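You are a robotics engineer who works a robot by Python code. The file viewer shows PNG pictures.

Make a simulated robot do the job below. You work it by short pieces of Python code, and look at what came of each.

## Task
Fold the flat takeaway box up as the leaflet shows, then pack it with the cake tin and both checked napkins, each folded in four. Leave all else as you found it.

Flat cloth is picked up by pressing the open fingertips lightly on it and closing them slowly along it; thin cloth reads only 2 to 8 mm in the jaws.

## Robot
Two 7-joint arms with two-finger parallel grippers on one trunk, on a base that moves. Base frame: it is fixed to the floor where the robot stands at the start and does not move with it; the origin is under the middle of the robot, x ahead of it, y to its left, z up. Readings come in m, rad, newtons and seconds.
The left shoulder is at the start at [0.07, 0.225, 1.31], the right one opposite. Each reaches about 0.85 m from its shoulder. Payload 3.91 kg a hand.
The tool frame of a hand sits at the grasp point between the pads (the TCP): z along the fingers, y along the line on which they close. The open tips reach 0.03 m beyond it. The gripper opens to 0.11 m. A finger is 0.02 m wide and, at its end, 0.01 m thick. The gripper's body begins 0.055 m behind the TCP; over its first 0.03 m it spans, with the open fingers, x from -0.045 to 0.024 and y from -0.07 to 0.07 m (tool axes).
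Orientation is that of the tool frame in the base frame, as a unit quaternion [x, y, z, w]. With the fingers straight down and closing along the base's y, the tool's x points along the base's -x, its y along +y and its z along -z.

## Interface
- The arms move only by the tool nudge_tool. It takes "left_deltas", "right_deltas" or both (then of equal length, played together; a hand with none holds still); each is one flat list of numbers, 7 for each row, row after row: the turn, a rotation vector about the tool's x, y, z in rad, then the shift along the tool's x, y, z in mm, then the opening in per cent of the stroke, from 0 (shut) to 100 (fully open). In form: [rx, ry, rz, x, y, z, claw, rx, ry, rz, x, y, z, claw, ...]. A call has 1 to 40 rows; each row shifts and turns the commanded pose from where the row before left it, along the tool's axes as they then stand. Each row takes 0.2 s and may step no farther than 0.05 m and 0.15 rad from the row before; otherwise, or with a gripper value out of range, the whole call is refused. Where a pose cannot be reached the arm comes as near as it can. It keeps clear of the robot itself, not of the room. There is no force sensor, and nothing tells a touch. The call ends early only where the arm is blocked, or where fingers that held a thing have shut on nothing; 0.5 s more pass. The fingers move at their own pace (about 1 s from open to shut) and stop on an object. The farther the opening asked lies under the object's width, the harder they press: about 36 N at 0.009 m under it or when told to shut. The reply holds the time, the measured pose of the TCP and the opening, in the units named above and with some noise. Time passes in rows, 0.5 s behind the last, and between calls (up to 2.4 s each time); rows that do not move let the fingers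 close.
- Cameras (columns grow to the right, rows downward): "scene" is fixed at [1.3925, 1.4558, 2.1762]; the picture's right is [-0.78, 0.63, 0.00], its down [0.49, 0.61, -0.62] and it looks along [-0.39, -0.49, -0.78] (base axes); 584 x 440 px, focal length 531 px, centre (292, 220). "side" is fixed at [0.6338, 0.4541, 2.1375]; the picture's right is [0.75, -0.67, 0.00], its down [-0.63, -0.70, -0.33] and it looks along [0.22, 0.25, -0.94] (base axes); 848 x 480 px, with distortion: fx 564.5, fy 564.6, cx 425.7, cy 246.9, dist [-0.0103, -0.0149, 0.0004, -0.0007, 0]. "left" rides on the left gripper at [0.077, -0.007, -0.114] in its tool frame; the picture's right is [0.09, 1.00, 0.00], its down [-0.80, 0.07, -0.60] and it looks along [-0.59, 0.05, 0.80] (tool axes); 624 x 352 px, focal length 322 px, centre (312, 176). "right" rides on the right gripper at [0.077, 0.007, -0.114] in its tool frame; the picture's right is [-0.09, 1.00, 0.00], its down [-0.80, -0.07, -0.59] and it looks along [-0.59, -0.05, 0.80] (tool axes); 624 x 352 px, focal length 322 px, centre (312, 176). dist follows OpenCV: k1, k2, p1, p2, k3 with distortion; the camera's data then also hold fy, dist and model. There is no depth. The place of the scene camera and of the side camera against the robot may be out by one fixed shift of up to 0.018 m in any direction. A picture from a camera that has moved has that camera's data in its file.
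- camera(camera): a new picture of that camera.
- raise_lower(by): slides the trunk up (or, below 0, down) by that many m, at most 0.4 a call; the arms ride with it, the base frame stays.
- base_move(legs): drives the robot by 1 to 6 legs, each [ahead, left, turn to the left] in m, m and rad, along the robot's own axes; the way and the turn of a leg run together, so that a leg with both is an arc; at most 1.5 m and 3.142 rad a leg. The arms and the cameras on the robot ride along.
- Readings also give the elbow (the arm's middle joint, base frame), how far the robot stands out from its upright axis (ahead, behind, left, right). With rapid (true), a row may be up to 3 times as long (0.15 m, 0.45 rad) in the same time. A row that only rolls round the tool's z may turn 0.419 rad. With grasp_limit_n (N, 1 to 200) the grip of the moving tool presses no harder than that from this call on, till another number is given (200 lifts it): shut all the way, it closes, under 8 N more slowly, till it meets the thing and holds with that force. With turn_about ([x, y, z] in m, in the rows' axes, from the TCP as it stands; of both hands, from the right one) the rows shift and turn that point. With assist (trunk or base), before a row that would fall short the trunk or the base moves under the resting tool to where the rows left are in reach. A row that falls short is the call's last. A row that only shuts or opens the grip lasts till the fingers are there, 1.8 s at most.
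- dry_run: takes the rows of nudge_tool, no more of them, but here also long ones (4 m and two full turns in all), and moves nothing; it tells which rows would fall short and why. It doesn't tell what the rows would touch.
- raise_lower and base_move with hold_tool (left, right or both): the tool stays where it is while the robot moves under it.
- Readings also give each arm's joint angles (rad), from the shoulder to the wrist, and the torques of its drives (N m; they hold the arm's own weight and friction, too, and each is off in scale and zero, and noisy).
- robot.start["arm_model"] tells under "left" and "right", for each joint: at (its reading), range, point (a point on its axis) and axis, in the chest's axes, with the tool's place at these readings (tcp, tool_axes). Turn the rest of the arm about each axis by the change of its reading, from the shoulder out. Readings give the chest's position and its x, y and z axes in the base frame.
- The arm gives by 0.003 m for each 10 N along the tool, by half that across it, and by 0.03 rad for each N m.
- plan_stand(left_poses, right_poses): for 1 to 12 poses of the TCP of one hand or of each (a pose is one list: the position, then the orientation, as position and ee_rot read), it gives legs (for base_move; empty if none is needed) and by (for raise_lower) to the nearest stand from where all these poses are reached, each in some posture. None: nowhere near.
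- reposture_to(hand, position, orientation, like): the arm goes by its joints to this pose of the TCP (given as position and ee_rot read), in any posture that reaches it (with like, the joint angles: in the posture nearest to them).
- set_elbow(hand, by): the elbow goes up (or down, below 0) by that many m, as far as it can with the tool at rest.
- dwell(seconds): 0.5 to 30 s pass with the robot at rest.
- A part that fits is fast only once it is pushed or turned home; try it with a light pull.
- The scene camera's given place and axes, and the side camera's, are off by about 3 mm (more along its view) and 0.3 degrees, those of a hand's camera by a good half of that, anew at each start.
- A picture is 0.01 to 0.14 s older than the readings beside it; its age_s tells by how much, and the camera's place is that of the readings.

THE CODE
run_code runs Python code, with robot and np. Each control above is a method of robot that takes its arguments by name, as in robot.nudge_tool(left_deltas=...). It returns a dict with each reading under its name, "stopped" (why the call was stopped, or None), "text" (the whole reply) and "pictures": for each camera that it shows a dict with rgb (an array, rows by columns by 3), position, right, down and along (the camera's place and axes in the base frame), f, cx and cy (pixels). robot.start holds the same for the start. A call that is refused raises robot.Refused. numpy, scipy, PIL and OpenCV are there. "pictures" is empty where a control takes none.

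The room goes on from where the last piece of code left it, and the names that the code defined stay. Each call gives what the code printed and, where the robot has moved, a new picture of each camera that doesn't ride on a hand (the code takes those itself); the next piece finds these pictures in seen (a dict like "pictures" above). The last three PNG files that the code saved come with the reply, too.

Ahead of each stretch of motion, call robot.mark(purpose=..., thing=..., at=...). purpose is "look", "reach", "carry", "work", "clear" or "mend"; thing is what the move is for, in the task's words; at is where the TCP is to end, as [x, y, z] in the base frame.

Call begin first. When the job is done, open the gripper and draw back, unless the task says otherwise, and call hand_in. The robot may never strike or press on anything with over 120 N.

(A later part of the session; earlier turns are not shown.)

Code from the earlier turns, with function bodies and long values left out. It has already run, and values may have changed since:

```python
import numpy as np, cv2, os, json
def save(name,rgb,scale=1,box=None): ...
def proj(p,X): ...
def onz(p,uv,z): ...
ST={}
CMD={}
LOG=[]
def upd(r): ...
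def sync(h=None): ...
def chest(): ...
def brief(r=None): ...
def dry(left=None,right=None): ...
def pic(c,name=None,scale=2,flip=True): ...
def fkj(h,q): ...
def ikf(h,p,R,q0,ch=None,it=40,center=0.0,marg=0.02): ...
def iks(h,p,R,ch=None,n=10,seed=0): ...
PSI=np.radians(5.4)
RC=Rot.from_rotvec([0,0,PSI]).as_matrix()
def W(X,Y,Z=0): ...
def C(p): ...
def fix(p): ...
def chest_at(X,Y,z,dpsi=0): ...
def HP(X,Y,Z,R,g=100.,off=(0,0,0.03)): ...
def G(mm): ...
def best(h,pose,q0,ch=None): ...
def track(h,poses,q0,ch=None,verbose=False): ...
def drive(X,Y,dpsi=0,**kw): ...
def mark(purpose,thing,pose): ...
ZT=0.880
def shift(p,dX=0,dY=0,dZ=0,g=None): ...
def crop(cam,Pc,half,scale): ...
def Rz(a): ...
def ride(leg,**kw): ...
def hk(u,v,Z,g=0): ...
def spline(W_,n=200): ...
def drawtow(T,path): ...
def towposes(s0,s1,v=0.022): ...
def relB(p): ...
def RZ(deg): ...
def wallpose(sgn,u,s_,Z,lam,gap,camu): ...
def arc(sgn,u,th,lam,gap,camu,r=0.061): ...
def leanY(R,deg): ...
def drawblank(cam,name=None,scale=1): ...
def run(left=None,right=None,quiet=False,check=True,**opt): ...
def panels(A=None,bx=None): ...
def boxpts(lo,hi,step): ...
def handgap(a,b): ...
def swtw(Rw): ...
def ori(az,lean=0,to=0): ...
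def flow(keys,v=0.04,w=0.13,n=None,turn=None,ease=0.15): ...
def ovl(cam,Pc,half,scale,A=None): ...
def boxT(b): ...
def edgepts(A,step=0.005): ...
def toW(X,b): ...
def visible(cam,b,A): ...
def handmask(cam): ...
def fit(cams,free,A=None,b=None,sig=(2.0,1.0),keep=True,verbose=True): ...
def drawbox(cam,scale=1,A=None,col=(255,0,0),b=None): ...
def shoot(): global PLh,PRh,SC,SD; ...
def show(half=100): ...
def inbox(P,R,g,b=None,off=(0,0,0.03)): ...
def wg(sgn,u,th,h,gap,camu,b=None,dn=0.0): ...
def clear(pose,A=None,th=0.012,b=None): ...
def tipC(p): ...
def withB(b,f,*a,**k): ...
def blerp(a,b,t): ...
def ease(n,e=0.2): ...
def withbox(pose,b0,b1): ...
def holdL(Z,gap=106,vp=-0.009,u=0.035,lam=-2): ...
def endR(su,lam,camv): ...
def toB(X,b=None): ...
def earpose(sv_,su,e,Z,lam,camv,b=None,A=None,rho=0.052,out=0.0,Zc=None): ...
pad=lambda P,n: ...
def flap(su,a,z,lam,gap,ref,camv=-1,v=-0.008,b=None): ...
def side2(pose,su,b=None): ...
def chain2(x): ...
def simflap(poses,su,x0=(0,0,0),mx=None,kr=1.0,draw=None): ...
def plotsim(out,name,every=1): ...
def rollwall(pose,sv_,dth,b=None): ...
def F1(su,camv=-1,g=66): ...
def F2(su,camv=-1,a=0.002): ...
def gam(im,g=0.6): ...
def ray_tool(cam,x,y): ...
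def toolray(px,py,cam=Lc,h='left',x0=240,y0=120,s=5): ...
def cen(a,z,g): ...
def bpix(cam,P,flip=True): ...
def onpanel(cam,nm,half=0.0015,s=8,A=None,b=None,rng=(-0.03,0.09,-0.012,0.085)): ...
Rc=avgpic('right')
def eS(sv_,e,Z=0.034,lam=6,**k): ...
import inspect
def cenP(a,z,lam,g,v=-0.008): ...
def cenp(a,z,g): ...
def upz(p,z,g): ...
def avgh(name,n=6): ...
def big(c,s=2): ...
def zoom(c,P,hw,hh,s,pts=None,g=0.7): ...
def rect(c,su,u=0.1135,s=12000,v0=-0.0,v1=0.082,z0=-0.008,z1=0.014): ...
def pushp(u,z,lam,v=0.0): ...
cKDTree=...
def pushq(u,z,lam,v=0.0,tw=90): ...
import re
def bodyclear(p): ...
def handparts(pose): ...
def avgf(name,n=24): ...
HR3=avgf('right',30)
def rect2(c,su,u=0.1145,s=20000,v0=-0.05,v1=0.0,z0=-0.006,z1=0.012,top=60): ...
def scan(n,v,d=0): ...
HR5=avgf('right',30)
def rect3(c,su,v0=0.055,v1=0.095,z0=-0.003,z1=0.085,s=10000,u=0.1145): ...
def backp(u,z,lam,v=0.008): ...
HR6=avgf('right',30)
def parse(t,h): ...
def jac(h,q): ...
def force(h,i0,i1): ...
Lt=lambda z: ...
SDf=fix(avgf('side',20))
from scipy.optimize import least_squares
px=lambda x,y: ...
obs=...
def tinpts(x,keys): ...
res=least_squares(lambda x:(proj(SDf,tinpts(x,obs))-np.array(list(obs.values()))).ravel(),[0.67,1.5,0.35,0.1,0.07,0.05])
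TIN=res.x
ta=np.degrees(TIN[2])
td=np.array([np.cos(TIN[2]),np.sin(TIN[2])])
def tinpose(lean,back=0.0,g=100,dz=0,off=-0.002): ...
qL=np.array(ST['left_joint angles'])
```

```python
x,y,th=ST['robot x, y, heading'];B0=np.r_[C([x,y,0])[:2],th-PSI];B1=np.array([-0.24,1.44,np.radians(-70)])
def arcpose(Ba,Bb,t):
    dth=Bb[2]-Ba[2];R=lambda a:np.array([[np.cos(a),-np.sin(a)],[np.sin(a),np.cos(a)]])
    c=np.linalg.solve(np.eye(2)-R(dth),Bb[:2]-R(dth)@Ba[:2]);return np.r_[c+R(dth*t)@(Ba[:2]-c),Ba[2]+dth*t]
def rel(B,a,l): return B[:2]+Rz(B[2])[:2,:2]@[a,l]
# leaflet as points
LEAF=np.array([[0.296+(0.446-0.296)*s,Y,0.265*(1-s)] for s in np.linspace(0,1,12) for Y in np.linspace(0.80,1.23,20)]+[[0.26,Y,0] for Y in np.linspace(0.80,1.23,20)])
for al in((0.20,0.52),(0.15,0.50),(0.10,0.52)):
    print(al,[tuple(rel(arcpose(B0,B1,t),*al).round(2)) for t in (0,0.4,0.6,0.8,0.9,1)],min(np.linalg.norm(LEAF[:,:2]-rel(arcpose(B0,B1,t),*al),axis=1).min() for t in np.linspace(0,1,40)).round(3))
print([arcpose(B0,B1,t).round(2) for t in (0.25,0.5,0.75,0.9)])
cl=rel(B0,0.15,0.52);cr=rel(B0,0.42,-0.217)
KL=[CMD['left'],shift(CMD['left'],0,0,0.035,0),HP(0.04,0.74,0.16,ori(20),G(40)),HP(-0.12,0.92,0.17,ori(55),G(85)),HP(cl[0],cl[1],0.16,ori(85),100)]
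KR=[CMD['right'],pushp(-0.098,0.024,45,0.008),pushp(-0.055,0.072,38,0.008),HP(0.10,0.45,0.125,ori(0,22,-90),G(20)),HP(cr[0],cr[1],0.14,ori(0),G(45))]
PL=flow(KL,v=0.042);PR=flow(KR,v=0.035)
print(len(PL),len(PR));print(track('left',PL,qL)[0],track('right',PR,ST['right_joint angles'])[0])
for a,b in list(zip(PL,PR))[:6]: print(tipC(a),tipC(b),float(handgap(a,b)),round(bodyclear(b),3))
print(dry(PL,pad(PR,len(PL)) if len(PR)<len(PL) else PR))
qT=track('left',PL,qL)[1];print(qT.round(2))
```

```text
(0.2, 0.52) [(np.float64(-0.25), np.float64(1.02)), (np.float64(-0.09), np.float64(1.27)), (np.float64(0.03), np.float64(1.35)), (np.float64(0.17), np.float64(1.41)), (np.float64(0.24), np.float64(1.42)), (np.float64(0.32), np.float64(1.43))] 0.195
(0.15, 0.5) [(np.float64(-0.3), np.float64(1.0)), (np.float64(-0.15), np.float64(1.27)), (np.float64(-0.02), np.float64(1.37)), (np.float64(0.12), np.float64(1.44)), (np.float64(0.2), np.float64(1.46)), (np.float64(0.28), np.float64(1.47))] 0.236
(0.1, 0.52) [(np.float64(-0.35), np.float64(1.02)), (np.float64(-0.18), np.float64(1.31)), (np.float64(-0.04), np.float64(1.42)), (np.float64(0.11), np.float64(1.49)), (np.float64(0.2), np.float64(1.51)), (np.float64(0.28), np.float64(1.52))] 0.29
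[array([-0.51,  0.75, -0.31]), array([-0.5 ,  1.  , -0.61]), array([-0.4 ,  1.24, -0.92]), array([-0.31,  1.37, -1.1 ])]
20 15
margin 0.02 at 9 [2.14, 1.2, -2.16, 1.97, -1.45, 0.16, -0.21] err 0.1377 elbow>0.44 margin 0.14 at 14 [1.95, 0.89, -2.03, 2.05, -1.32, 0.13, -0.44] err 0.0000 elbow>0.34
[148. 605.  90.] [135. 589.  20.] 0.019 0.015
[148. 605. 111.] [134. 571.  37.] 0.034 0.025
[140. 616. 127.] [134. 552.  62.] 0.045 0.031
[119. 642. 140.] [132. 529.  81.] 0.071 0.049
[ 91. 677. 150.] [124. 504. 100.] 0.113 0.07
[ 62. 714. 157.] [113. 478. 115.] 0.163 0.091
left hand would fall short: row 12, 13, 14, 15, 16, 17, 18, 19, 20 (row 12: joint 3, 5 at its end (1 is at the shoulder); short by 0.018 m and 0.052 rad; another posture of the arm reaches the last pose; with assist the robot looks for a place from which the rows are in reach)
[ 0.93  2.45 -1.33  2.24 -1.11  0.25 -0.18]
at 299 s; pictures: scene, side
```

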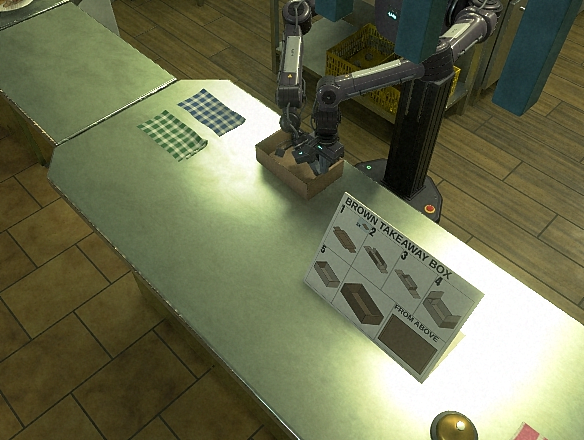

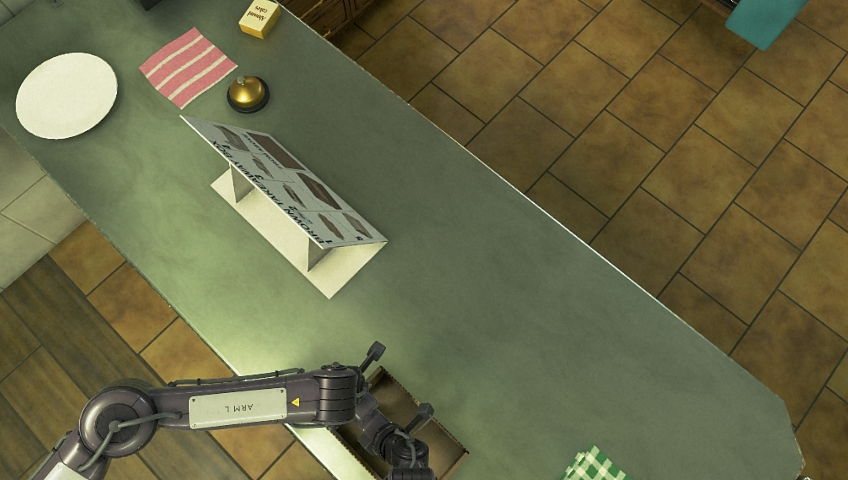

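```python
sh=rel(B0,0.071,0.225)
def polar(r,a,Z,R,g): return HP(sh[0]+r*np.cos(np.radians(a)),sh[1]+r*np.sin(np.radians(a)),Z,R,g)
def tobase(pose,Ba,Bb):
    "pose riding with the base from Ba to Bb"
    D=Rz(Bb[2]-Ba[2]);c=C(pose[0]);c=D@(c-[Ba[0],Ba[1],0])+[Bb[0],Bb[1],0];return (W(*c),D@pose[1],pose[2])
KL=[CMD['left'],shift(CMD['left'],0,0,0.035,0),polar(0.50,5,0.135,ori(14,7,185),G(35)),polar(0.50,40,0.14,ori(50,18,225),G(80)),polar(0.53,76,0.13,ori(ta+70,22,ta+250),100)]
PL=flow(KL,v=0.044)
txt,qT=track('left',PL,qL);print(len(PL),txt,qT.round(2))
print(dry(PL,pad(PR,len(PL))))
pT=tobase(PL[-1],B0,B1);print(tipC(pT))
ch=chest_at(B1[0],B1[1],1.315,B1[2])
Pg=flow([pT,tinpose(22,0.07,110),tinpose(22,0,105)],v=0.03)
print(track('left',Pg,qT,ch,verbose=True)[0])
dm=9
for t in np.linspace(0,1,30):
    X=np.concatenate(list(handparts(tobase(PL[-1],B0,arcpose(B0,B1,t))).values()));dm=min(dm,cKDTree(LEAF).query(X)[0].min())
print(dm,min(cKDTree(LEAF).query(np.concatenate(list(handparts(p).values())))[0].min() for p in PL))
```

```text
25 margin 0.13 at 13 [1.73, 1.45, -1.79, 1.66, -1.33, -0.22, -0.58] err 0.0000 elbow>0.43 [ 0.99  2.07 -1.44  1.62 -1.02 -0.1  -0.39]
every row is in reach
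[ 523. 1506.  130.]
0 [ 0.94  2.03 -1.41  1.55 -1.01 -0.08 -0.4 ] 0.0 0.0 elb [0.22 1.63 0.51] wr [0.44 1.47 0.4 ]
1 [ 0.88  1.95 -1.37  1.4  -0.99 -0.04 -0.45] 0.0 0.0 elb [0.24 1.61 0.5 ] wr [0.46 1.47 0.4 ]
2 [ 0.83  1.86 -1.33  1.26 -0.98 -0.01 -0.5 ] 0.0 0.0 elb [0.25 1.59 0.48] wr [0.49 1.46 0.39]
3 [ 0.78  1.77 -1.3   1.11 -0.97  0.02 -0.55] 0.0 0.0 elb [0.27 1.57 0.47] wr [0.51 1.46 0.37]
4 [ 0.75  1.68 -1.26  0.96 -0.96  0.04 -0.61] 0.0 0.0 elb [0.27 1.56 0.45] wr [0.53 1.46 0.36]
5 [ 0.73  1.6  -1.24  0.83 -0.95  0.05 -0.67] 0.0 0.0 elb [0.28 1.54 0.43] wr [0.54 1.46 0.34]
6 [ 0.73  1.5  -1.23  0.67 -0.93  0.07 -0.73] 0.0 0.0 elb [0.29 1.52 0.41] wr [0.55 1.46 0.32]
7 [ 0.75  1.38 -1.26  0.46 -0.91  0.12 -0.81] 0.0 0.0 elb [0.29 1.5  0.38] wr [0.56 1.46 0.3 ]
8 [ 0.79  1.29 -1.35  0.31 -0.88  0.19 -0.84] 0.0 0.0 elb [0.29 1.47 0.37] wr [0.56 1.45 0.28]
margin 0.27 at 8 [0.79, 1.29, -1.35, 0.31, -0.88, 0.19, -0.84] err 0.0000 elbow>0.37
0.1931327074529875 0.09650366403968248
at 299 s; pictures: scene, side
```

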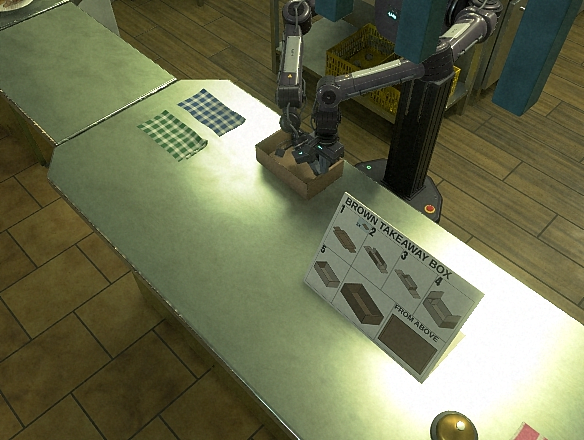

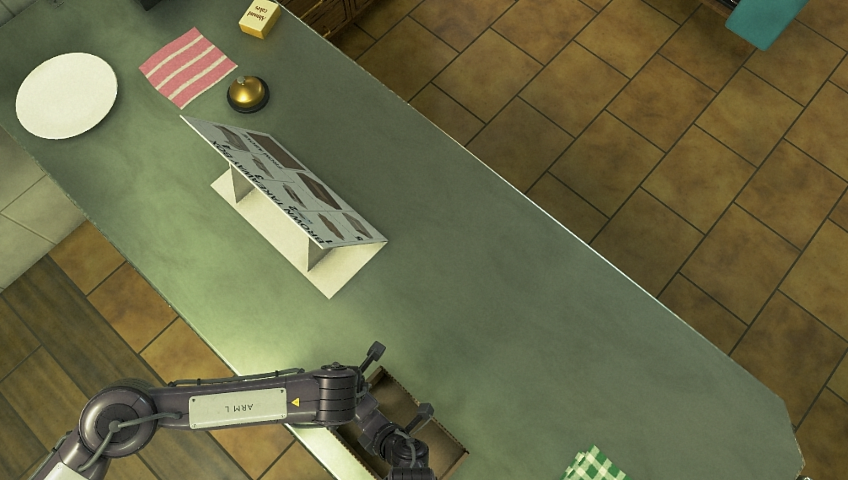

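```python
mark('clear','takeaway box',PL[-1])
r=run(PL,pad(PR,len(PL)))
shoot();save('a.png',crop(SC,(0.142,0.486,0.03),70,8))
fit([SC,SD],['X','Y','yaw'],keep=True)
robot.mark(purpose='reach',thing='cake tin',at=[float(v) for v in tinpose(22)[0]])
def legto(Bb):
    x,y,th=ST['robot x, y, heading'];t=W(Bb[0],Bb[1])[:2]-[x,y];dth=PSI+Bb[2]-th
    a=th+dth/2;k=(dth/2)/np.sin(dth/2) if abs(dth)>1e-6 else 1
    return [float(k*(t[0]*np.cos(a)+t[1]*np.sin(a))),float(k*(-t[0]*np.sin(a)+t[1]*np.cos(a))),float(dth)]
print(legto(B1))
r=ride(legto(B1));brief(r)
```

```text
left [0.13   1.1963 1.0346] err [-2.   0.2 -3.2] ang 0.006 gap 0.1095 q [1.543, 2.084, -1.663, 1.585, -1.257, -0.316, -0.548] tq [-0.81, -0.23, 7.05, 0.22, 0.35, -0.47, 0.11]
right [0.4387 0.275  1.0504] err [-1.7 -0.5  0.4] ang 0.004 gap 0.045 q [1.99, 0.894, -2.086, 2.066, -1.288, 0.138, -0.443] tq [14.79, -2.96, 8.31, -1.94, -0.09, -0.31, -0.14]
t 304.7 base [0.0017, 0.4525, 0.095] chest z 1.3173 out [0.52, 0.26, 0.78, 0.52]
{'X': 142.6, 'Y': 486.5, 'yaw': -180.9}
[-0.3873671641065865, 0.9540374294068723, -1.2224826967883369]
base C [-0.401   1.2266] dpsi -0.9132 stopped in leg 1: the robot was blocked (the scanner: something stands in an arm's way); the commanded pose is now the measured one
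STOPPED: stopped in leg 1: the robot was blocked (the scanner: something stands in an arm's way); the commanded pose is now the measured one
left [0.653  1.5417 1.0344] err [-2.7  7.5 -3.4] ang 0.005 gap 0.1095 q [1.543, 2.082, -1.663, 1.583, -1.257, -0.316, -0.546] tq [-0.34, -0.57, 7.01, 0.11, 0.45, -0.42, 0.08]
right [0.1138 0.7327 1.0508] err [-1.2  4.8  0.8] ang 0.002 gap 0.045 q [1.991, 0.894, -2.086, 2.065, -1.29, 0.14, -0.445] tq [15.67, -3.48, 8.61, -1.63, -0.13, -0.27, -0.14]
t 313.6 base [-0.0127, 1.1834, -0.819] chest z 1.3173 out [0.52, 0.26, 0.78, 0.52]
at 314 s; pictures: scene, side, a.png
```

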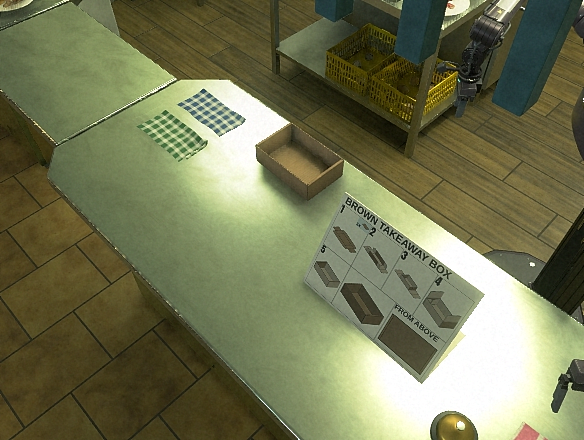

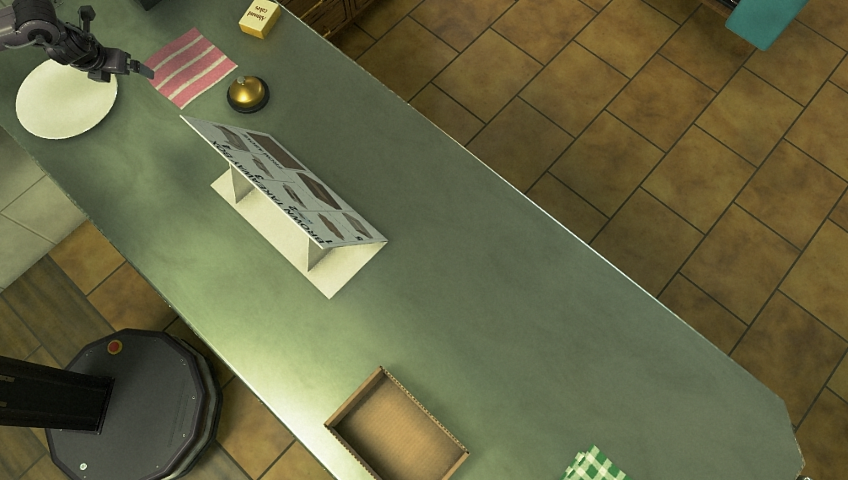

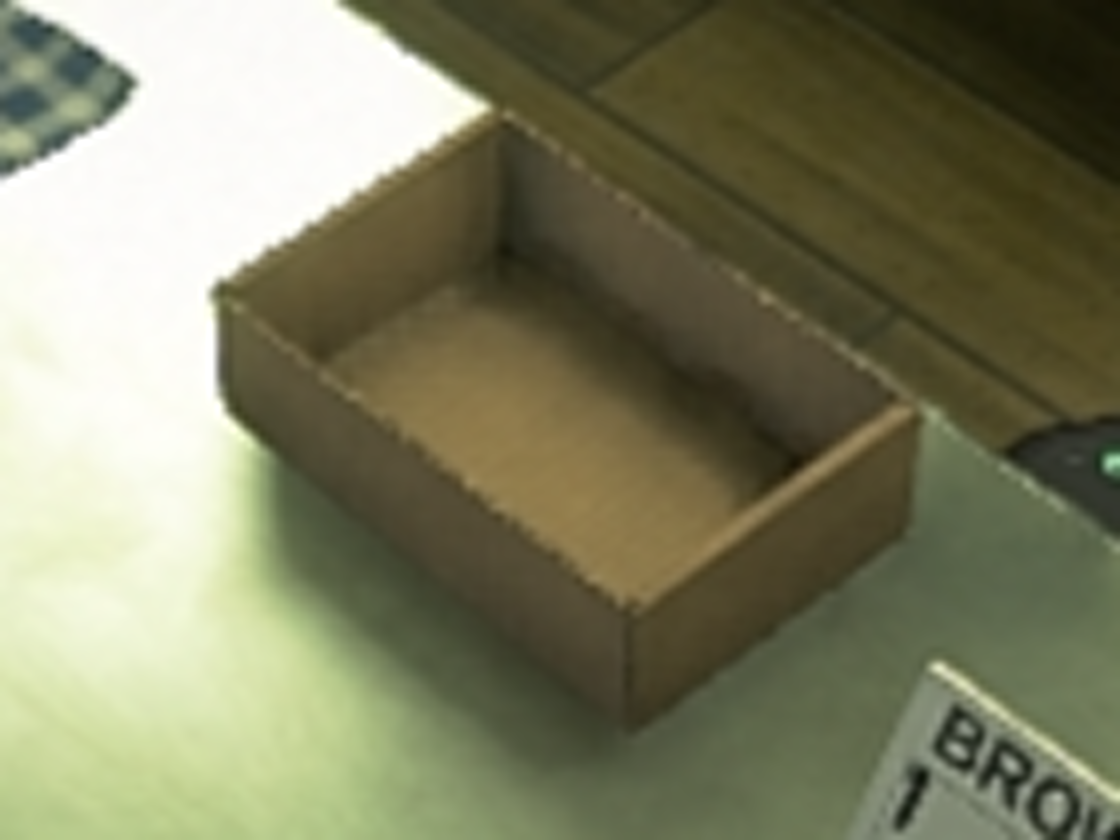

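```python
print(r['text'][-900:]);sync()
cp,cR=chest()
for h in('left','right'):
    pts=fkj(h,np.array(ST[h+'_joint angles']))[3]@cR.T+cp;print(h,[C(p).round(2).tolist() for p in pts],tipC(CMD[h]))
shoot()
save('a.png',big(PLh));save('b.png',big(PRh))
save('c.png',cv2.resize(SD['rgb'][0:200,0:320].astype(np.uint8),None,fx=4,fy=4,interpolation=cv2.INTER_CUBIC))
```

```text
, 0.353, 0.176, -0.068]
left_finger_gap: 0.1095
left_joint angles: [1.543, 2.082, -1.663, 1.583, -1.257, -0.316, -0.546]
left_joint torques: [-0.34, -0.57, 7.01, 0.11, 0.45, -0.42, 0.08]
left_elbow: [0.308, 1.569, 1.319]
right_position: [0.1138, 0.7327, 1.0508]
right_ee_rot: [0.917, -0.399, 0.0, 0.001]
right_finger_gap: 0.045
right_joint angles: [1.991, 0.894, -2.086, 2.065, -1.29, 0.14, -0.445]
right_joint torques: [15.67, -3.48, 8.61, -1.63, -0.13, -0.27, -0.14]
right_elbow: [-0.164, 0.691, 1.391]
trunk travel left (down, up): [-0.813, 0.127]
robot x, y, heading: [-0.0127, 1.1834, -0.819]
stands out: [0.52, 0.26, 0.78, 0.52]
chest position: [-0.0097, 1.1848, 1.3173]
chest axes: [[0.6838, -0.7296, -0.0023], [0.7296, 0.6839, -0.0015], [0.0027, -0.0007, 1.0]]
stopped in leg 1: the robot was blocked (the scanner: something stands in an arm's way); the commanded pose is now the measured one
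left [[-0.24, 1.27, 0.44], [-0.18, 1.31, 0.44], [-0.15, 1.4, 0.44], [-0.05, 1.58, 0.44], [0.22, 1.49, 0.41], [0.23, 1.48, 0.33], [0.25, 1.49, 0.28]] [ 304. 1527.  127.]
right [[-0.48, 1.08, 0.44], [-0.54, 1.04, 0.44], [-0.56, 0.95, 0.46], [-0.6, 0.75, 0.51], [-0.33, 0.78, 0.44], [-0.32, 0.77, 0.36], [-0.32, 0.77, 0.31]] [-318.  766.  141.]
at 314 s; pictures: a.png, b.png, c.png
```

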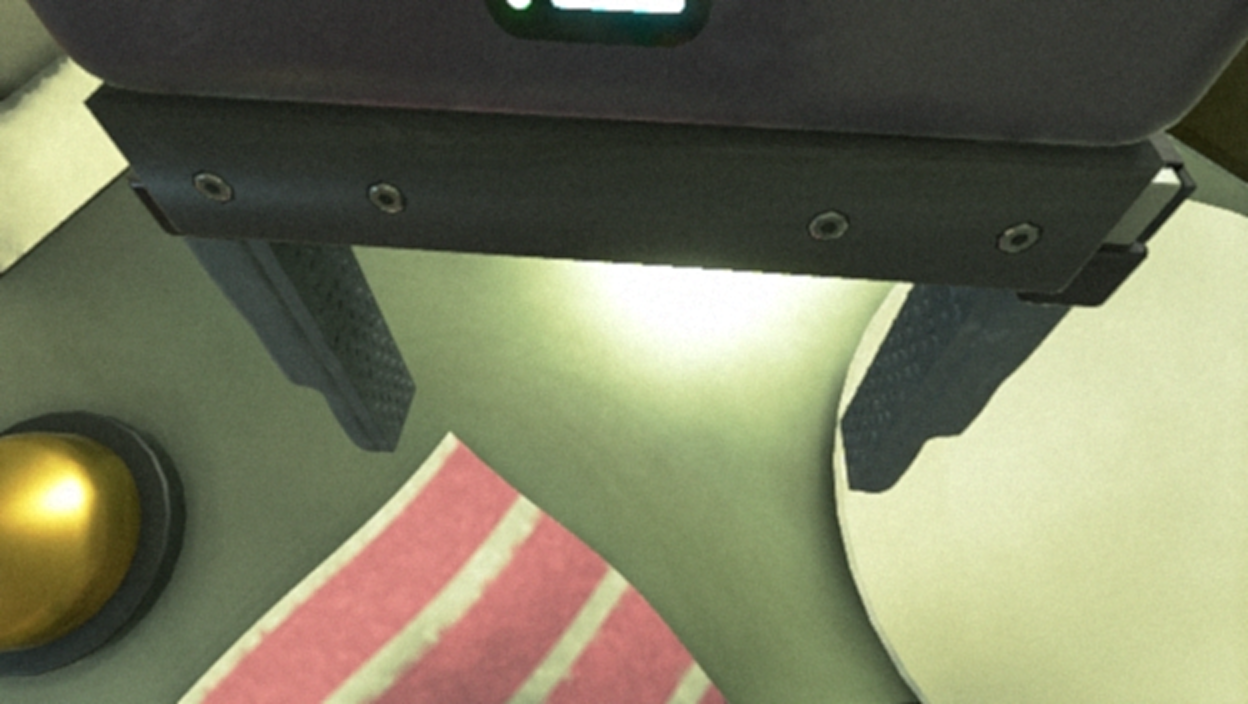

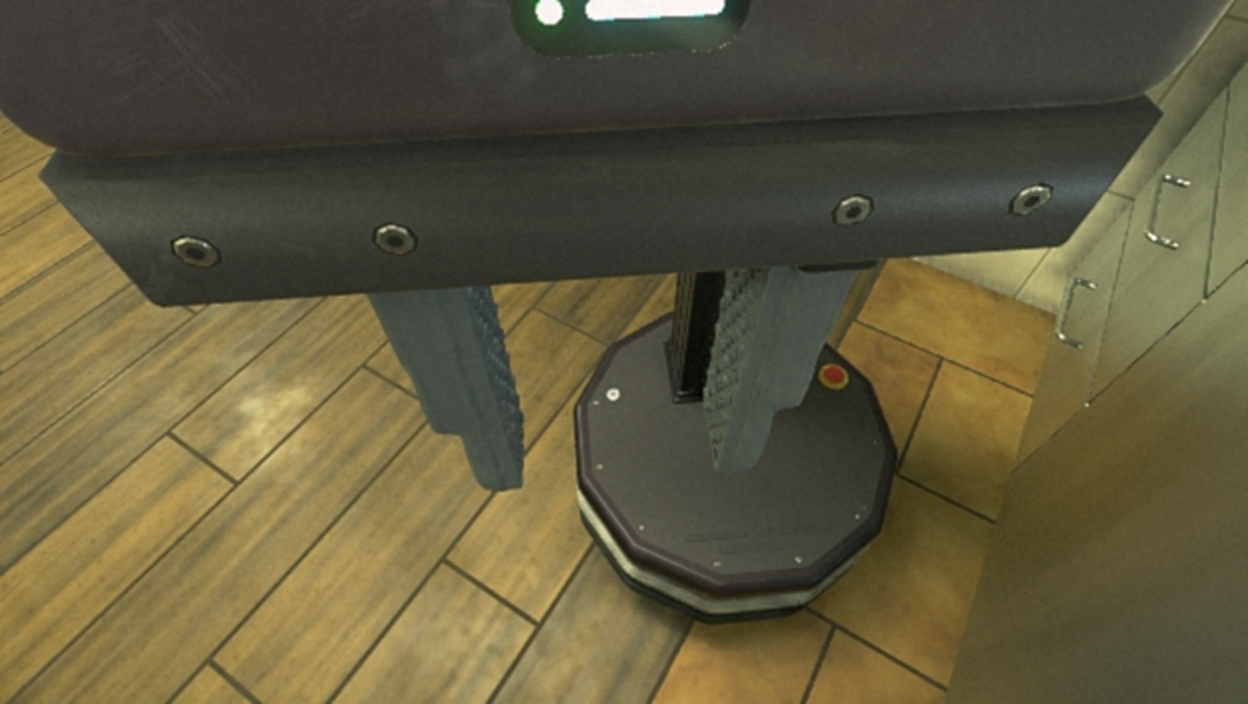

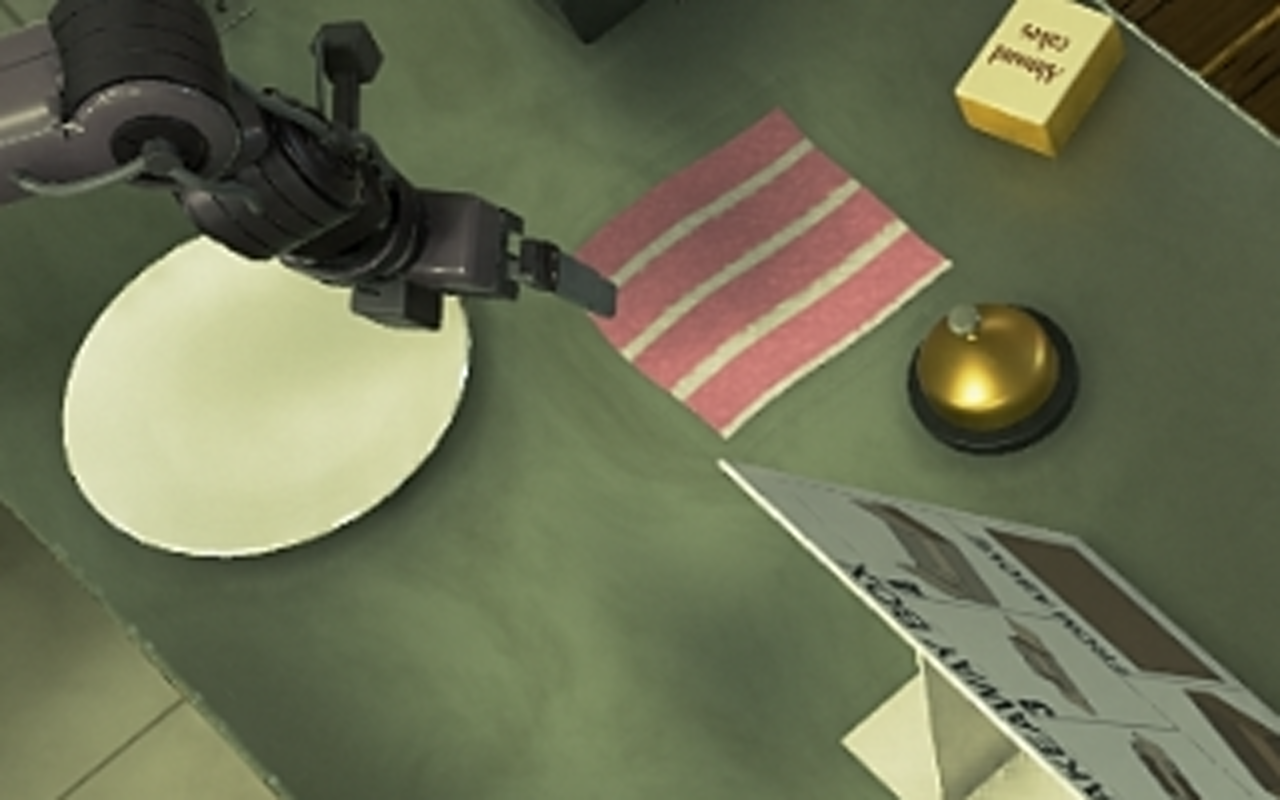

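```python
print(C(onz(SD,[(0,290),(85,215)],0)).round(3))
def wallview(c,Y,X0=-1.0,X1=0.8,Z0=-0.2,Z1=1.1,s=500):
    X=np.arange(X0,X1,1/s);Z=np.arange(Z1,Z0,-1/s);XX,ZZ=np.meshgrid(X,Z)
    P=np.c_[XX.ravel(),np.full(XX.size,Y),ZZ.ravel()]@RC.T+W(0,0,0);q=proj(c,P).astype(np.float32)
    im=cv2.remap(c['rgb'].astype(np.uint8),q[:,0].reshape(XX.shape),q[:,1].reshape(XX.shape),cv2.INTER_CUBIC)
    for x in np.arange(X0,X1,0.2): cv2.putText(im,'%.1f'%x,(int((x-X0)*s),im.shape[0]-4),0,0.45,(255,0,0));cv2.line(im,(int((x-X0)*s),im.shape[0]-30),(int((x-X0)*s),im.shape[0]-18),(255,0,0))
    for z in np.arange(0,Z1,0.2): cv2.putText(im,'-%.1f'%z,(0,int((Z1-z)*s)+4),0,0.45,(255,0,0))
    return im
save('a.png',np.concatenate([wallview(Rc,2.02),wallview(HR3,2.02)],0))
save('b.png',np.concatenate([wallview(HR5,2.02),wallview(HR6,2.02)],0))
```

```text
[[-0.541  2.047 -0.88 ]
 [-0.121  2.06  -0.88 ]]
at 314 s; pictures: a.png, b.png
```

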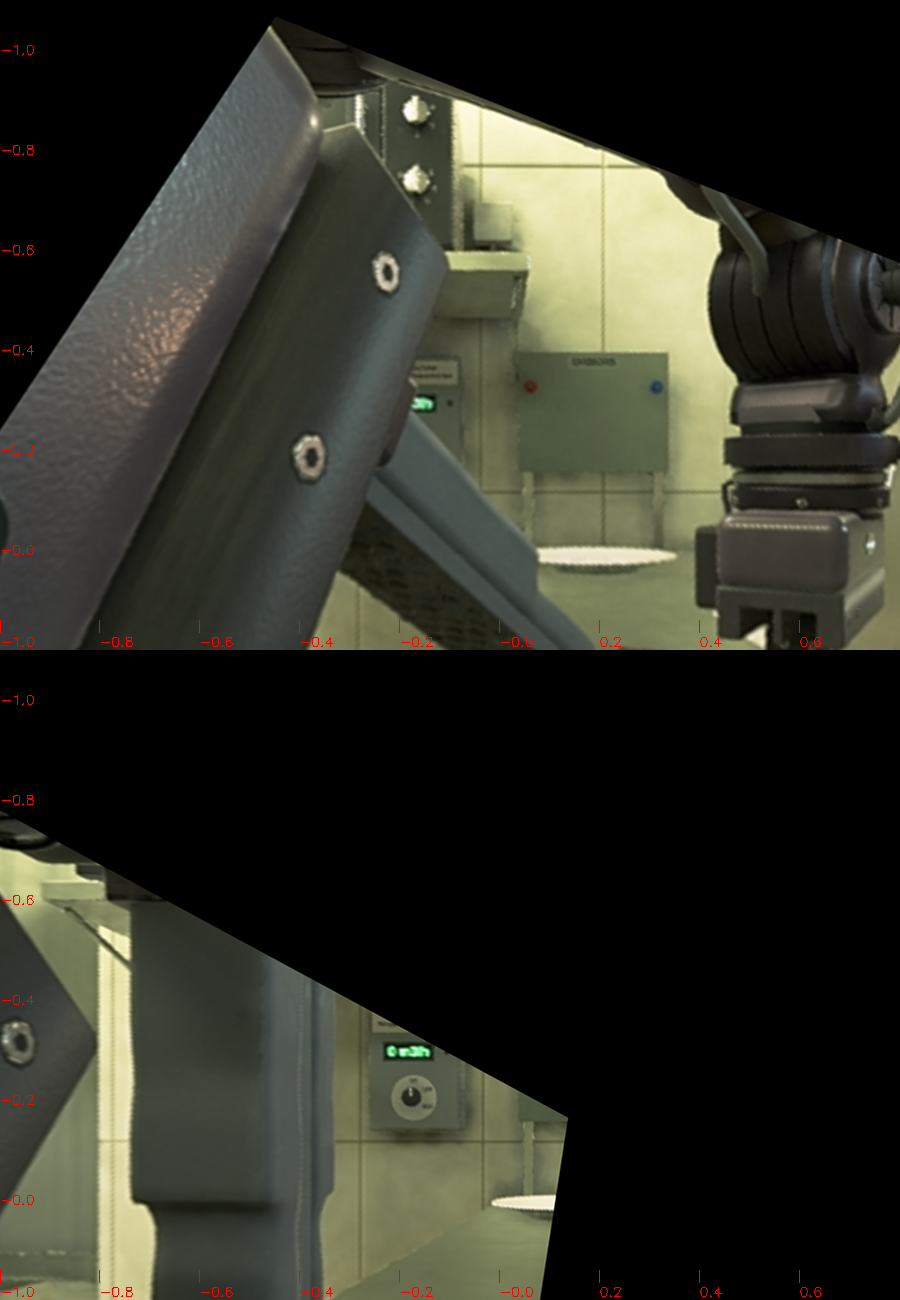

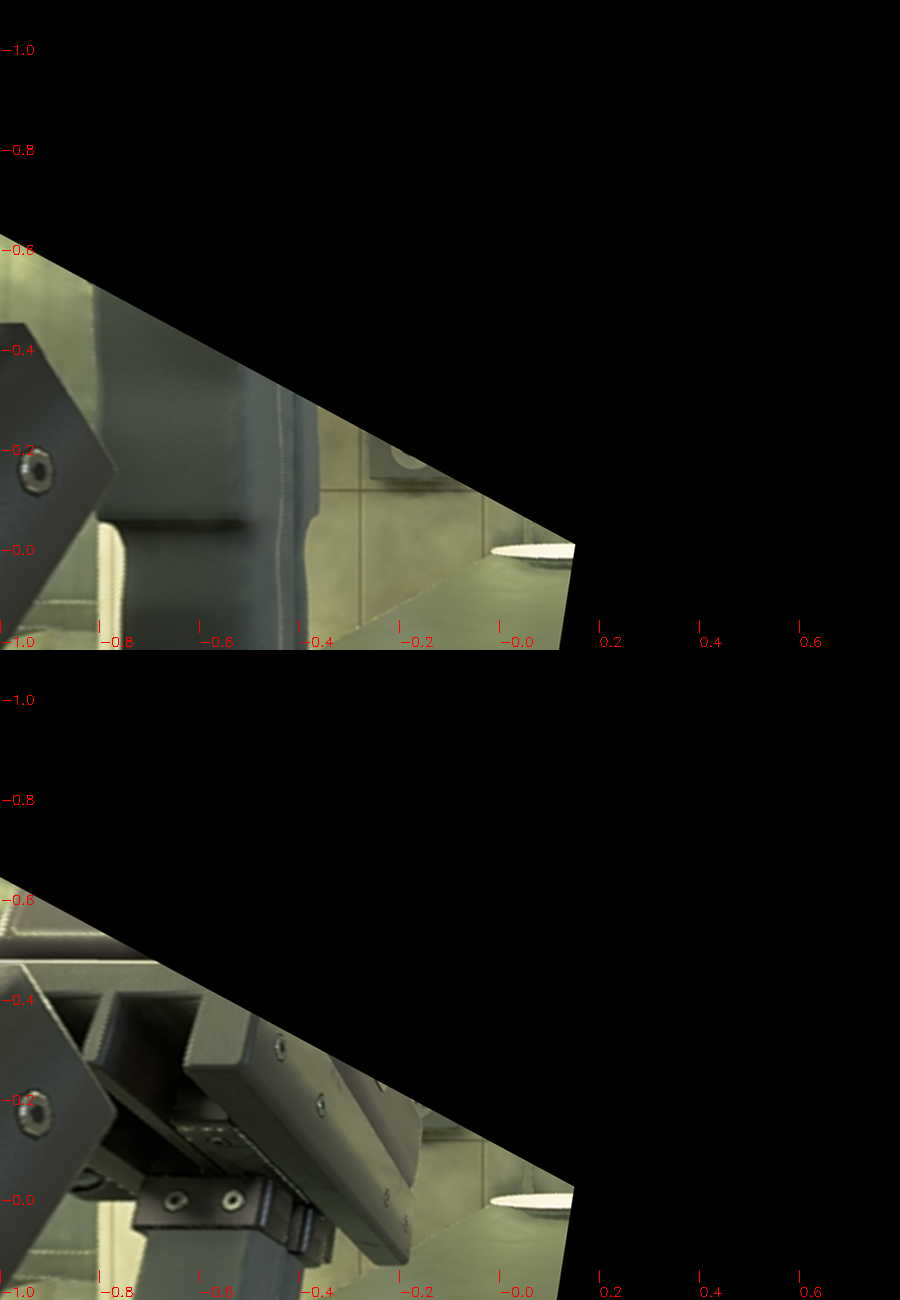

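```python
x,y,th=ST['robot x, y, heading'];Bc=np.r_[C([x,y,0])[:2],th-PSI]
foot=C(onz(SD,[(112,378),(103,432),(62,392)],0.30));print('column foot rel',[(Rz(-Bc[2])[:2,:2]@(f[:2]-Bc[:2])).round(2) for f in foot])
B1=np.array([-0.236,1.33,np.radians(-68)])
def tinpose(lean,back=0.0,g=100,dz=0,off=-0.010):
    R=ori(ta,lean,ta+180);c=TIN[:2]+td*off
    P=np.array([c[0],c[1],0.011+dz])-R[:,2]*back
    return HP(*P,R,G(g))
pre=shift(tinpose(23,0.11,110),-0.035,-0.012,0.005)
pn=tobase(pre,B1,Bc);print(tipC(pre),tipC(pn))
Pn=flow([CMD['left'],pn],v=0.03)
qc=np.array(ST['left_joint angles'])
txt,qn=track('left',Pn,qc,verbose=True);print(txt)
def shelfd(P): return np.sqrt(np.maximum(P[:,0]-0.06,0)**2+np.maximum(1.60-P[:,1],0)**2+np.maximum(0.46-P[:,2],0)**2)
for t in (0,0.25,0.5,0.75,1):
    B=arcpose(Bc,B1,t);cp_,cR_=chest_at(B[0],B[1],1.317,B[2]);pts=C(fkj('left',qn)[3]@cR_.T+cp_)
    print(B.round(2),pts[3].round(2),shelfd(pts).min().round(3),cKDTree(LEAF).query(pts)[0].min().round(3),tipC(tobase(pn,Bc,B)))
ch=chest_at(B1[0],B1[1],1.317,B1[2])
print(track('left',flow([pre,tinpose(23,0.05,110),tinpose(23,0,105)],v=0.03),qn,ch)[0])
print(dry(Pn,None))
```

```text
column foot rel [array([-0.03,  0.08]), array([-0.02, -0.08]), array([-0.18,  0.03])]
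[ 583. 1474.  117.] [ 348. 1587.  117.]
0 [ 1.44  2.05 -1.64  1.51 -1.18 -0.25 -0.58] 0.0 0.0 elb [-0.04  1.58  0.45] wr [0.23 1.49 0.4 ]
1 [ 1.35  2.03 -1.63  1.44 -1.11 -0.2  -0.61] 0.0 0.0 elb [-0.03  1.57  0.46] wr [0.24 1.51 0.4 ]
2 [ 1.28  2.   -1.62  1.37 -1.06 -0.14 -0.65] 0.0 0.0 elb [-0.02  1.57  0.47] wr [0.25 1.52 0.39]
3 [ 1.23  1.98 -1.61  1.3  -1.01 -0.09 -0.68] 0.0 0.0 elb [-0.02  1.56  0.47] wr [0.26 1.53 0.39]
margin 0.29 at 0 [1.44, 2.05, -1.64, 1.51, -1.18, -0.25, -0.58] err 0.0000 elbow>0.45
[-0.4   1.23 -0.91] [-0.02  1.56  0.47] 0.045 0.307 [ 348. 1587.  117.]
[-0.36  1.26 -0.98] [0.05 1.56 0.47] 0.042 0.292 [ 410. 1565.  117.]
[-0.32  1.28 -1.05] [0.11 1.56 0.47] 0.062 0.286 [ 469. 1539.  117.]
[-0.28  1.31 -1.12] [0.17 1.55 0.47] 0.116 0.287 [ 527. 1509.  117.]
[-0.24  1.33 -1.19] [0.22 1.54 0.47] 0.174 0.294 [ 583. 1474.  117.]
margin 0.51 at 0 [1.18, 1.95, -1.63, 1.23, -0.95, -0.03, -0.69] err 0.0000 elbow>0.40
every row is in reach
at 314 s; pictures: scene, side
```

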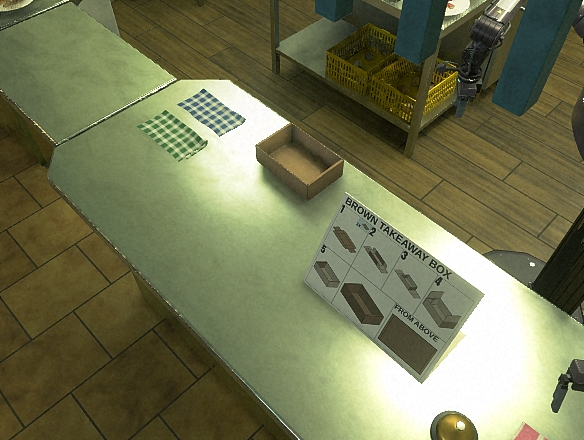

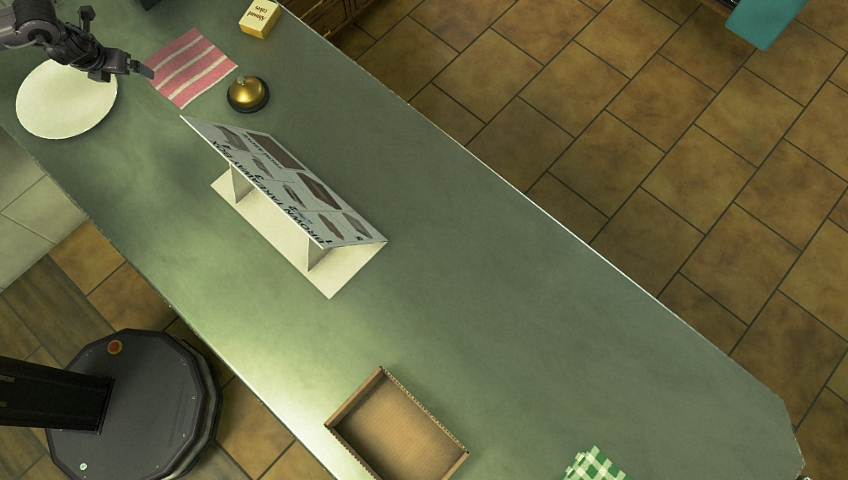

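```python
Bm=np.array([-0.285,1.25,np.radians(-64.5)])
def legab(Ba,Bb):
    t=Bb[:2]-Ba[:2];dth=Bb[2]-Ba[2];a=Ba[2]+dth/2;k=(dth/2)/np.sin(dth/2) if abs(dth)>1e-6 else 1
    return [float(k*(t[0]*np.cos(a)+t[1]*np.sin(a))),float(k*(-t[0]*np.sin(a)+t[1]*np.cos(a))),float(dth)]
def ride2(Bs,**kw):
    x0,y0,t0=ST['robot x, y, heading'];Ba=np.r_[C([x0,y0,0])[:2],t0-PSI];legs=[]
    for Bb in Bs: legs.append(legab(Ba,Bb));Ba=Bb
    r=upd(robot.base_move(legs=legs,**kw));LOG.append(r['text']);sync()
    x1,y1,t1=ST['robot x, y, heading'];print('base C',C([x1,y1,0])[:2].round(4),'heading %.1f'%np.degrees(t1-PSI),r['stopped']);return r
for Ba,Bb in((Bc,Bm),(Bm,B1)):
  for t in (0.1,0.5,1):
    B=arcpose(Ba,Bb,t);cp_,cR_=chest_at(B[0],B[1],1.317,B[2]);pts=C(fkj('left',qc)[3]@cR_.T+cp_)
    X=np.concatenate(list(handparts(tobase(CMD['left'],Bc,B)).values()))
    print(B.round(2),pts[3].round(2),shelfd(pts).min().round(3),cKDTree(LEAF).query(X)[0].min().round(3),np.linalg.norm(X-[0.487,1.346,0.07],axis=1).min().round(3))
robot.mark(purpose='reach',thing='cake tin',at=[float(v) for v in tinpose(23)[0]])
r=ride2([Bm,B1]);brief(r);print(tipC(CMD['left']))
shoot();save('a.png',big(PLh))
```

```text
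[-0.39  1.23 -0.93] [-0.03  1.57  0.44] 0.036 0.176 0.182
[-0.34  1.24 -1.02] [0.05 1.55 0.44] 0.054 0.131 0.107
[-0.28  1.25 -1.13] [0.14 1.52 0.44] 0.116 0.107 0.053
[-0.28  1.26 -1.13] [0.14 1.52 0.44] 0.116 0.112 0.053
[-0.26  1.29 -1.16] [0.17 1.54 0.44] 0.124 0.135 0.058
[-0.24  1.33 -1.19] [0.2  1.57 0.44] 0.146 0.164 0.077
base C [-0.2355  1.3327] heading -68.0 None
left [0.8802 1.4694 1.0337] err [0. 0. 0.] ang 0.000 gap 0.1095 q [1.543, 2.082, -1.663, 1.587, -1.258, -0.316, -0.545] tq [-0.32, -0.77, 7.15, 0.16, 0.35, -0.49, 0.09]
right [0.1426 0.836  1.0515] err [0. 0. 0.] ang 0.000 gap 0.045 q [1.991, 0.894, -2.086, 2.065, -1.29, 0.14, -0.447] tq [14.91, -2.56, 8.43, -2.0, -0.12, -0.25, -0.18]
t 316.3 base [0.1421, 1.3046, -1.092] chest z 1.3173 out [0.52, 0.26, 0.78, 0.52]
[ 525. 1431.  126.]
at 316 s; pictures: scene, side, a.png
```

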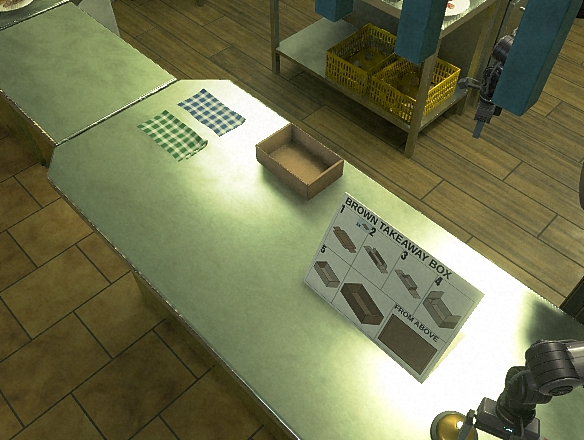

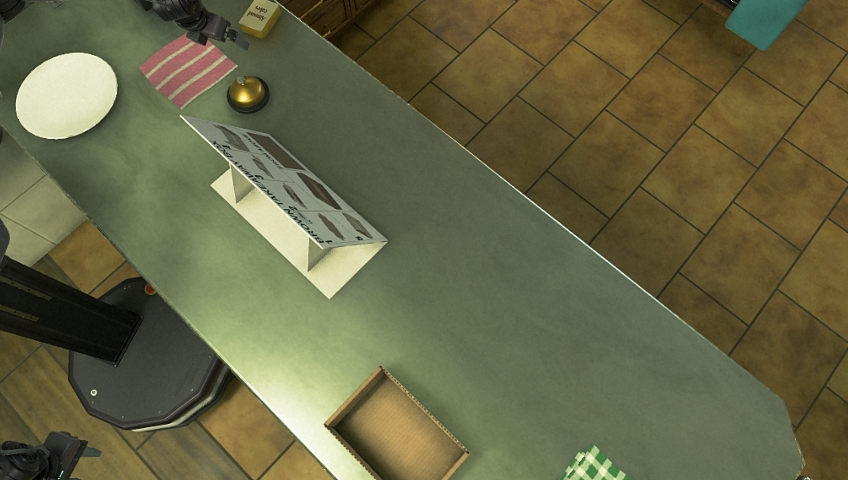

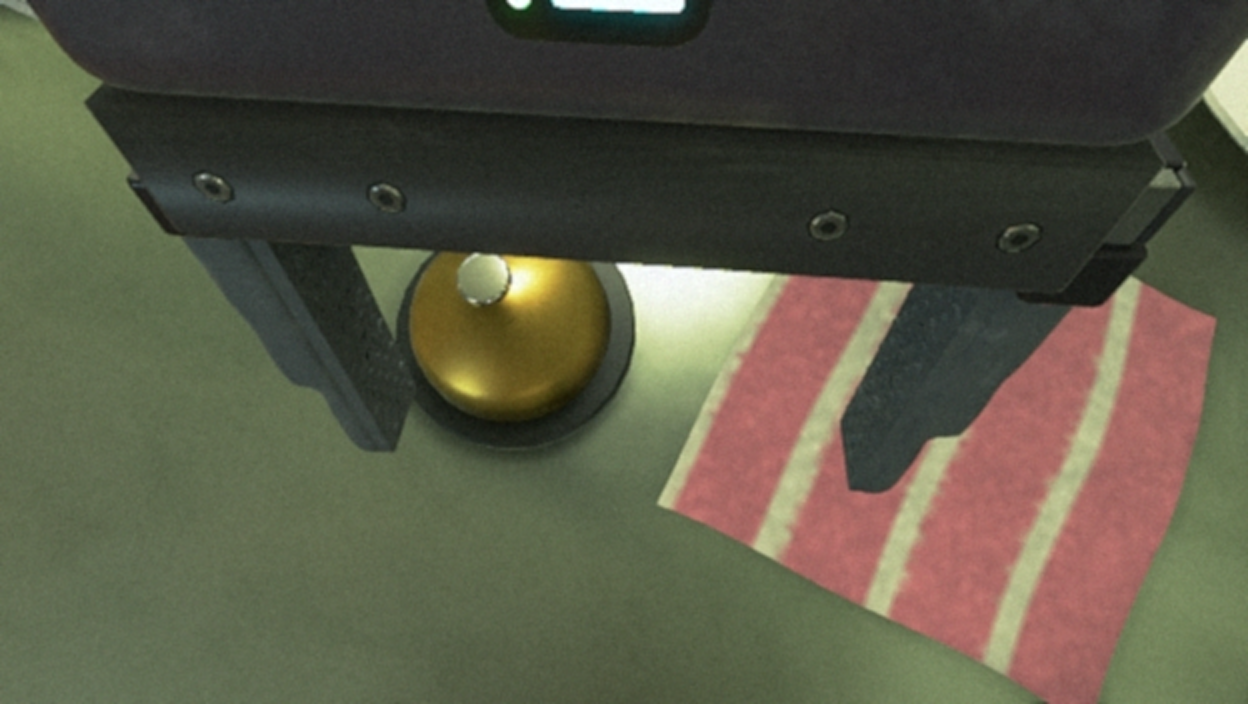

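```python
unbig=lambda x,y:(623-((x+0.5)/2-0.5),351-((y+0.5)/2-0.5))
print(C(onz(PLh,[unbig(658,503),unbig(1216,320)],ZT+0.001)).round(4),'side: .528 1.440 | .347 1.628 / .532 1.623')
print(C(onz(PLh,[unbig(484,279)],ZT+0.07)).round(4))
Pg=flow([CMD['left'],shift(tinpose(23,0.075,110),-0.012,-0.006,0),tinpose(23,0.03,106),tinpose(23,0,98)],v=0.025)
for p in Pg: print(tipC(p),round(p[2]))
print(dry(Pg,None))
```

```text
[[5.2950e-01 1.4461e+00 1.0000e-03]
 [3.4620e-01 1.6398e+00 1.0000e-03]] side: .528 1.440 | .347 1.628 / .532 1.623
[[0.4872 1.3549 0.07  ]]
[ 534. 1437.  125.] 100
[ 552. 1448.  120.] 100
[ 569. 1458.  113.] 100
[ 585. 1468.  105.] 100
[ 600. 1476.   95.] 100
[ 614. 1483.   84.] 100
[ 626. 1488.   72.] 100
[ 638. 1493.   56.] 98
[ 648. 1497.   38.] 96
[ 655. 1500.   20.] 92
[ 658. 1500.   11.] 89
every row is in reach
at 316 s; pictures: scene, side
```

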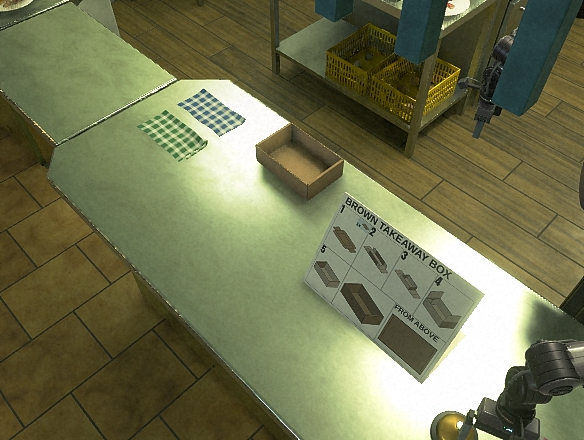

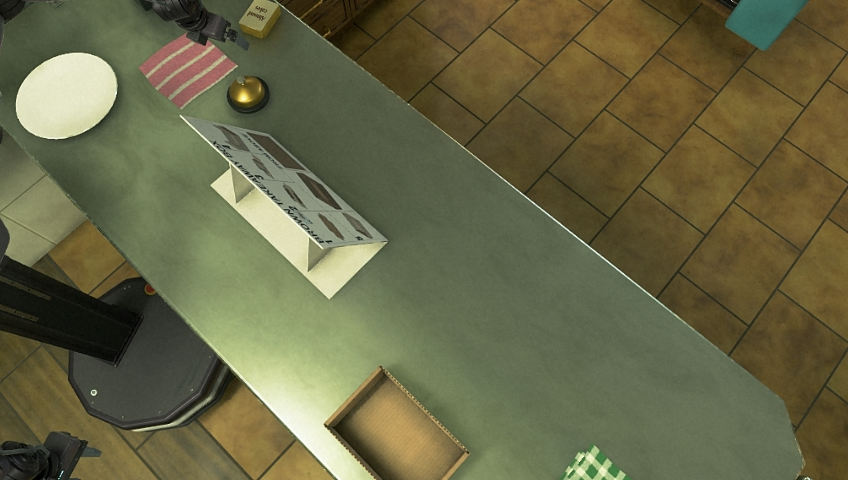

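```python
TIN[0]+=0.001;TIN[1]+=0.007
Pg=flow([CMD['left'],shift(tinpose(23,0.075,110),-0.012,-0.006,0),tinpose(23,0.03,108),tinpose(23,0,100,dz=0.002,off=-0.004)],v=0.025)
mark('reach','cake tin',Pg[-1])
r=run(Pg,None)
PLh=pic('left');im=big(PLh).copy()
ks=[(a,b,c) for a in(-1,1) for b in(-1,1) for c in(0,1)]
for q in proj(PLh,tinpts(TIN,ks)): cv2.circle(im,(int((623-q[0]+0.5)*2),int((351-q[1]+0.5)*2)),4,(255,0,0),-1)
save('a.png',im)
```

```text
left [1.0112 1.5592 0.9207] err [-0.2 -1.3  0.1] ang 0.008 gap 0.1005 q [1.283, 1.494, -2.456, 0.632, -0.407, 0.447, -0.33] tq [2.47, 4.75, 1.99, -4.35, 0.19, -0.55, 0.07]
right [0.1416 0.8351 1.0514] err [-1.  -0.9 -0.1] ang 0.003 gap 0.045 q [1.991, 0.895, -2.086, 2.068, -1.29, 0.138, -0.443] tq [15.0, -3.97, 8.96, -1.96, -0.16, -0.15, -0.13]
t 319.0 base [0.1419, 1.3043, -1.093] chest z 1.3178 out [0.52, 0.26, 0.93, 0.52]
at 319 s; pictures: scene, side, a.png
```

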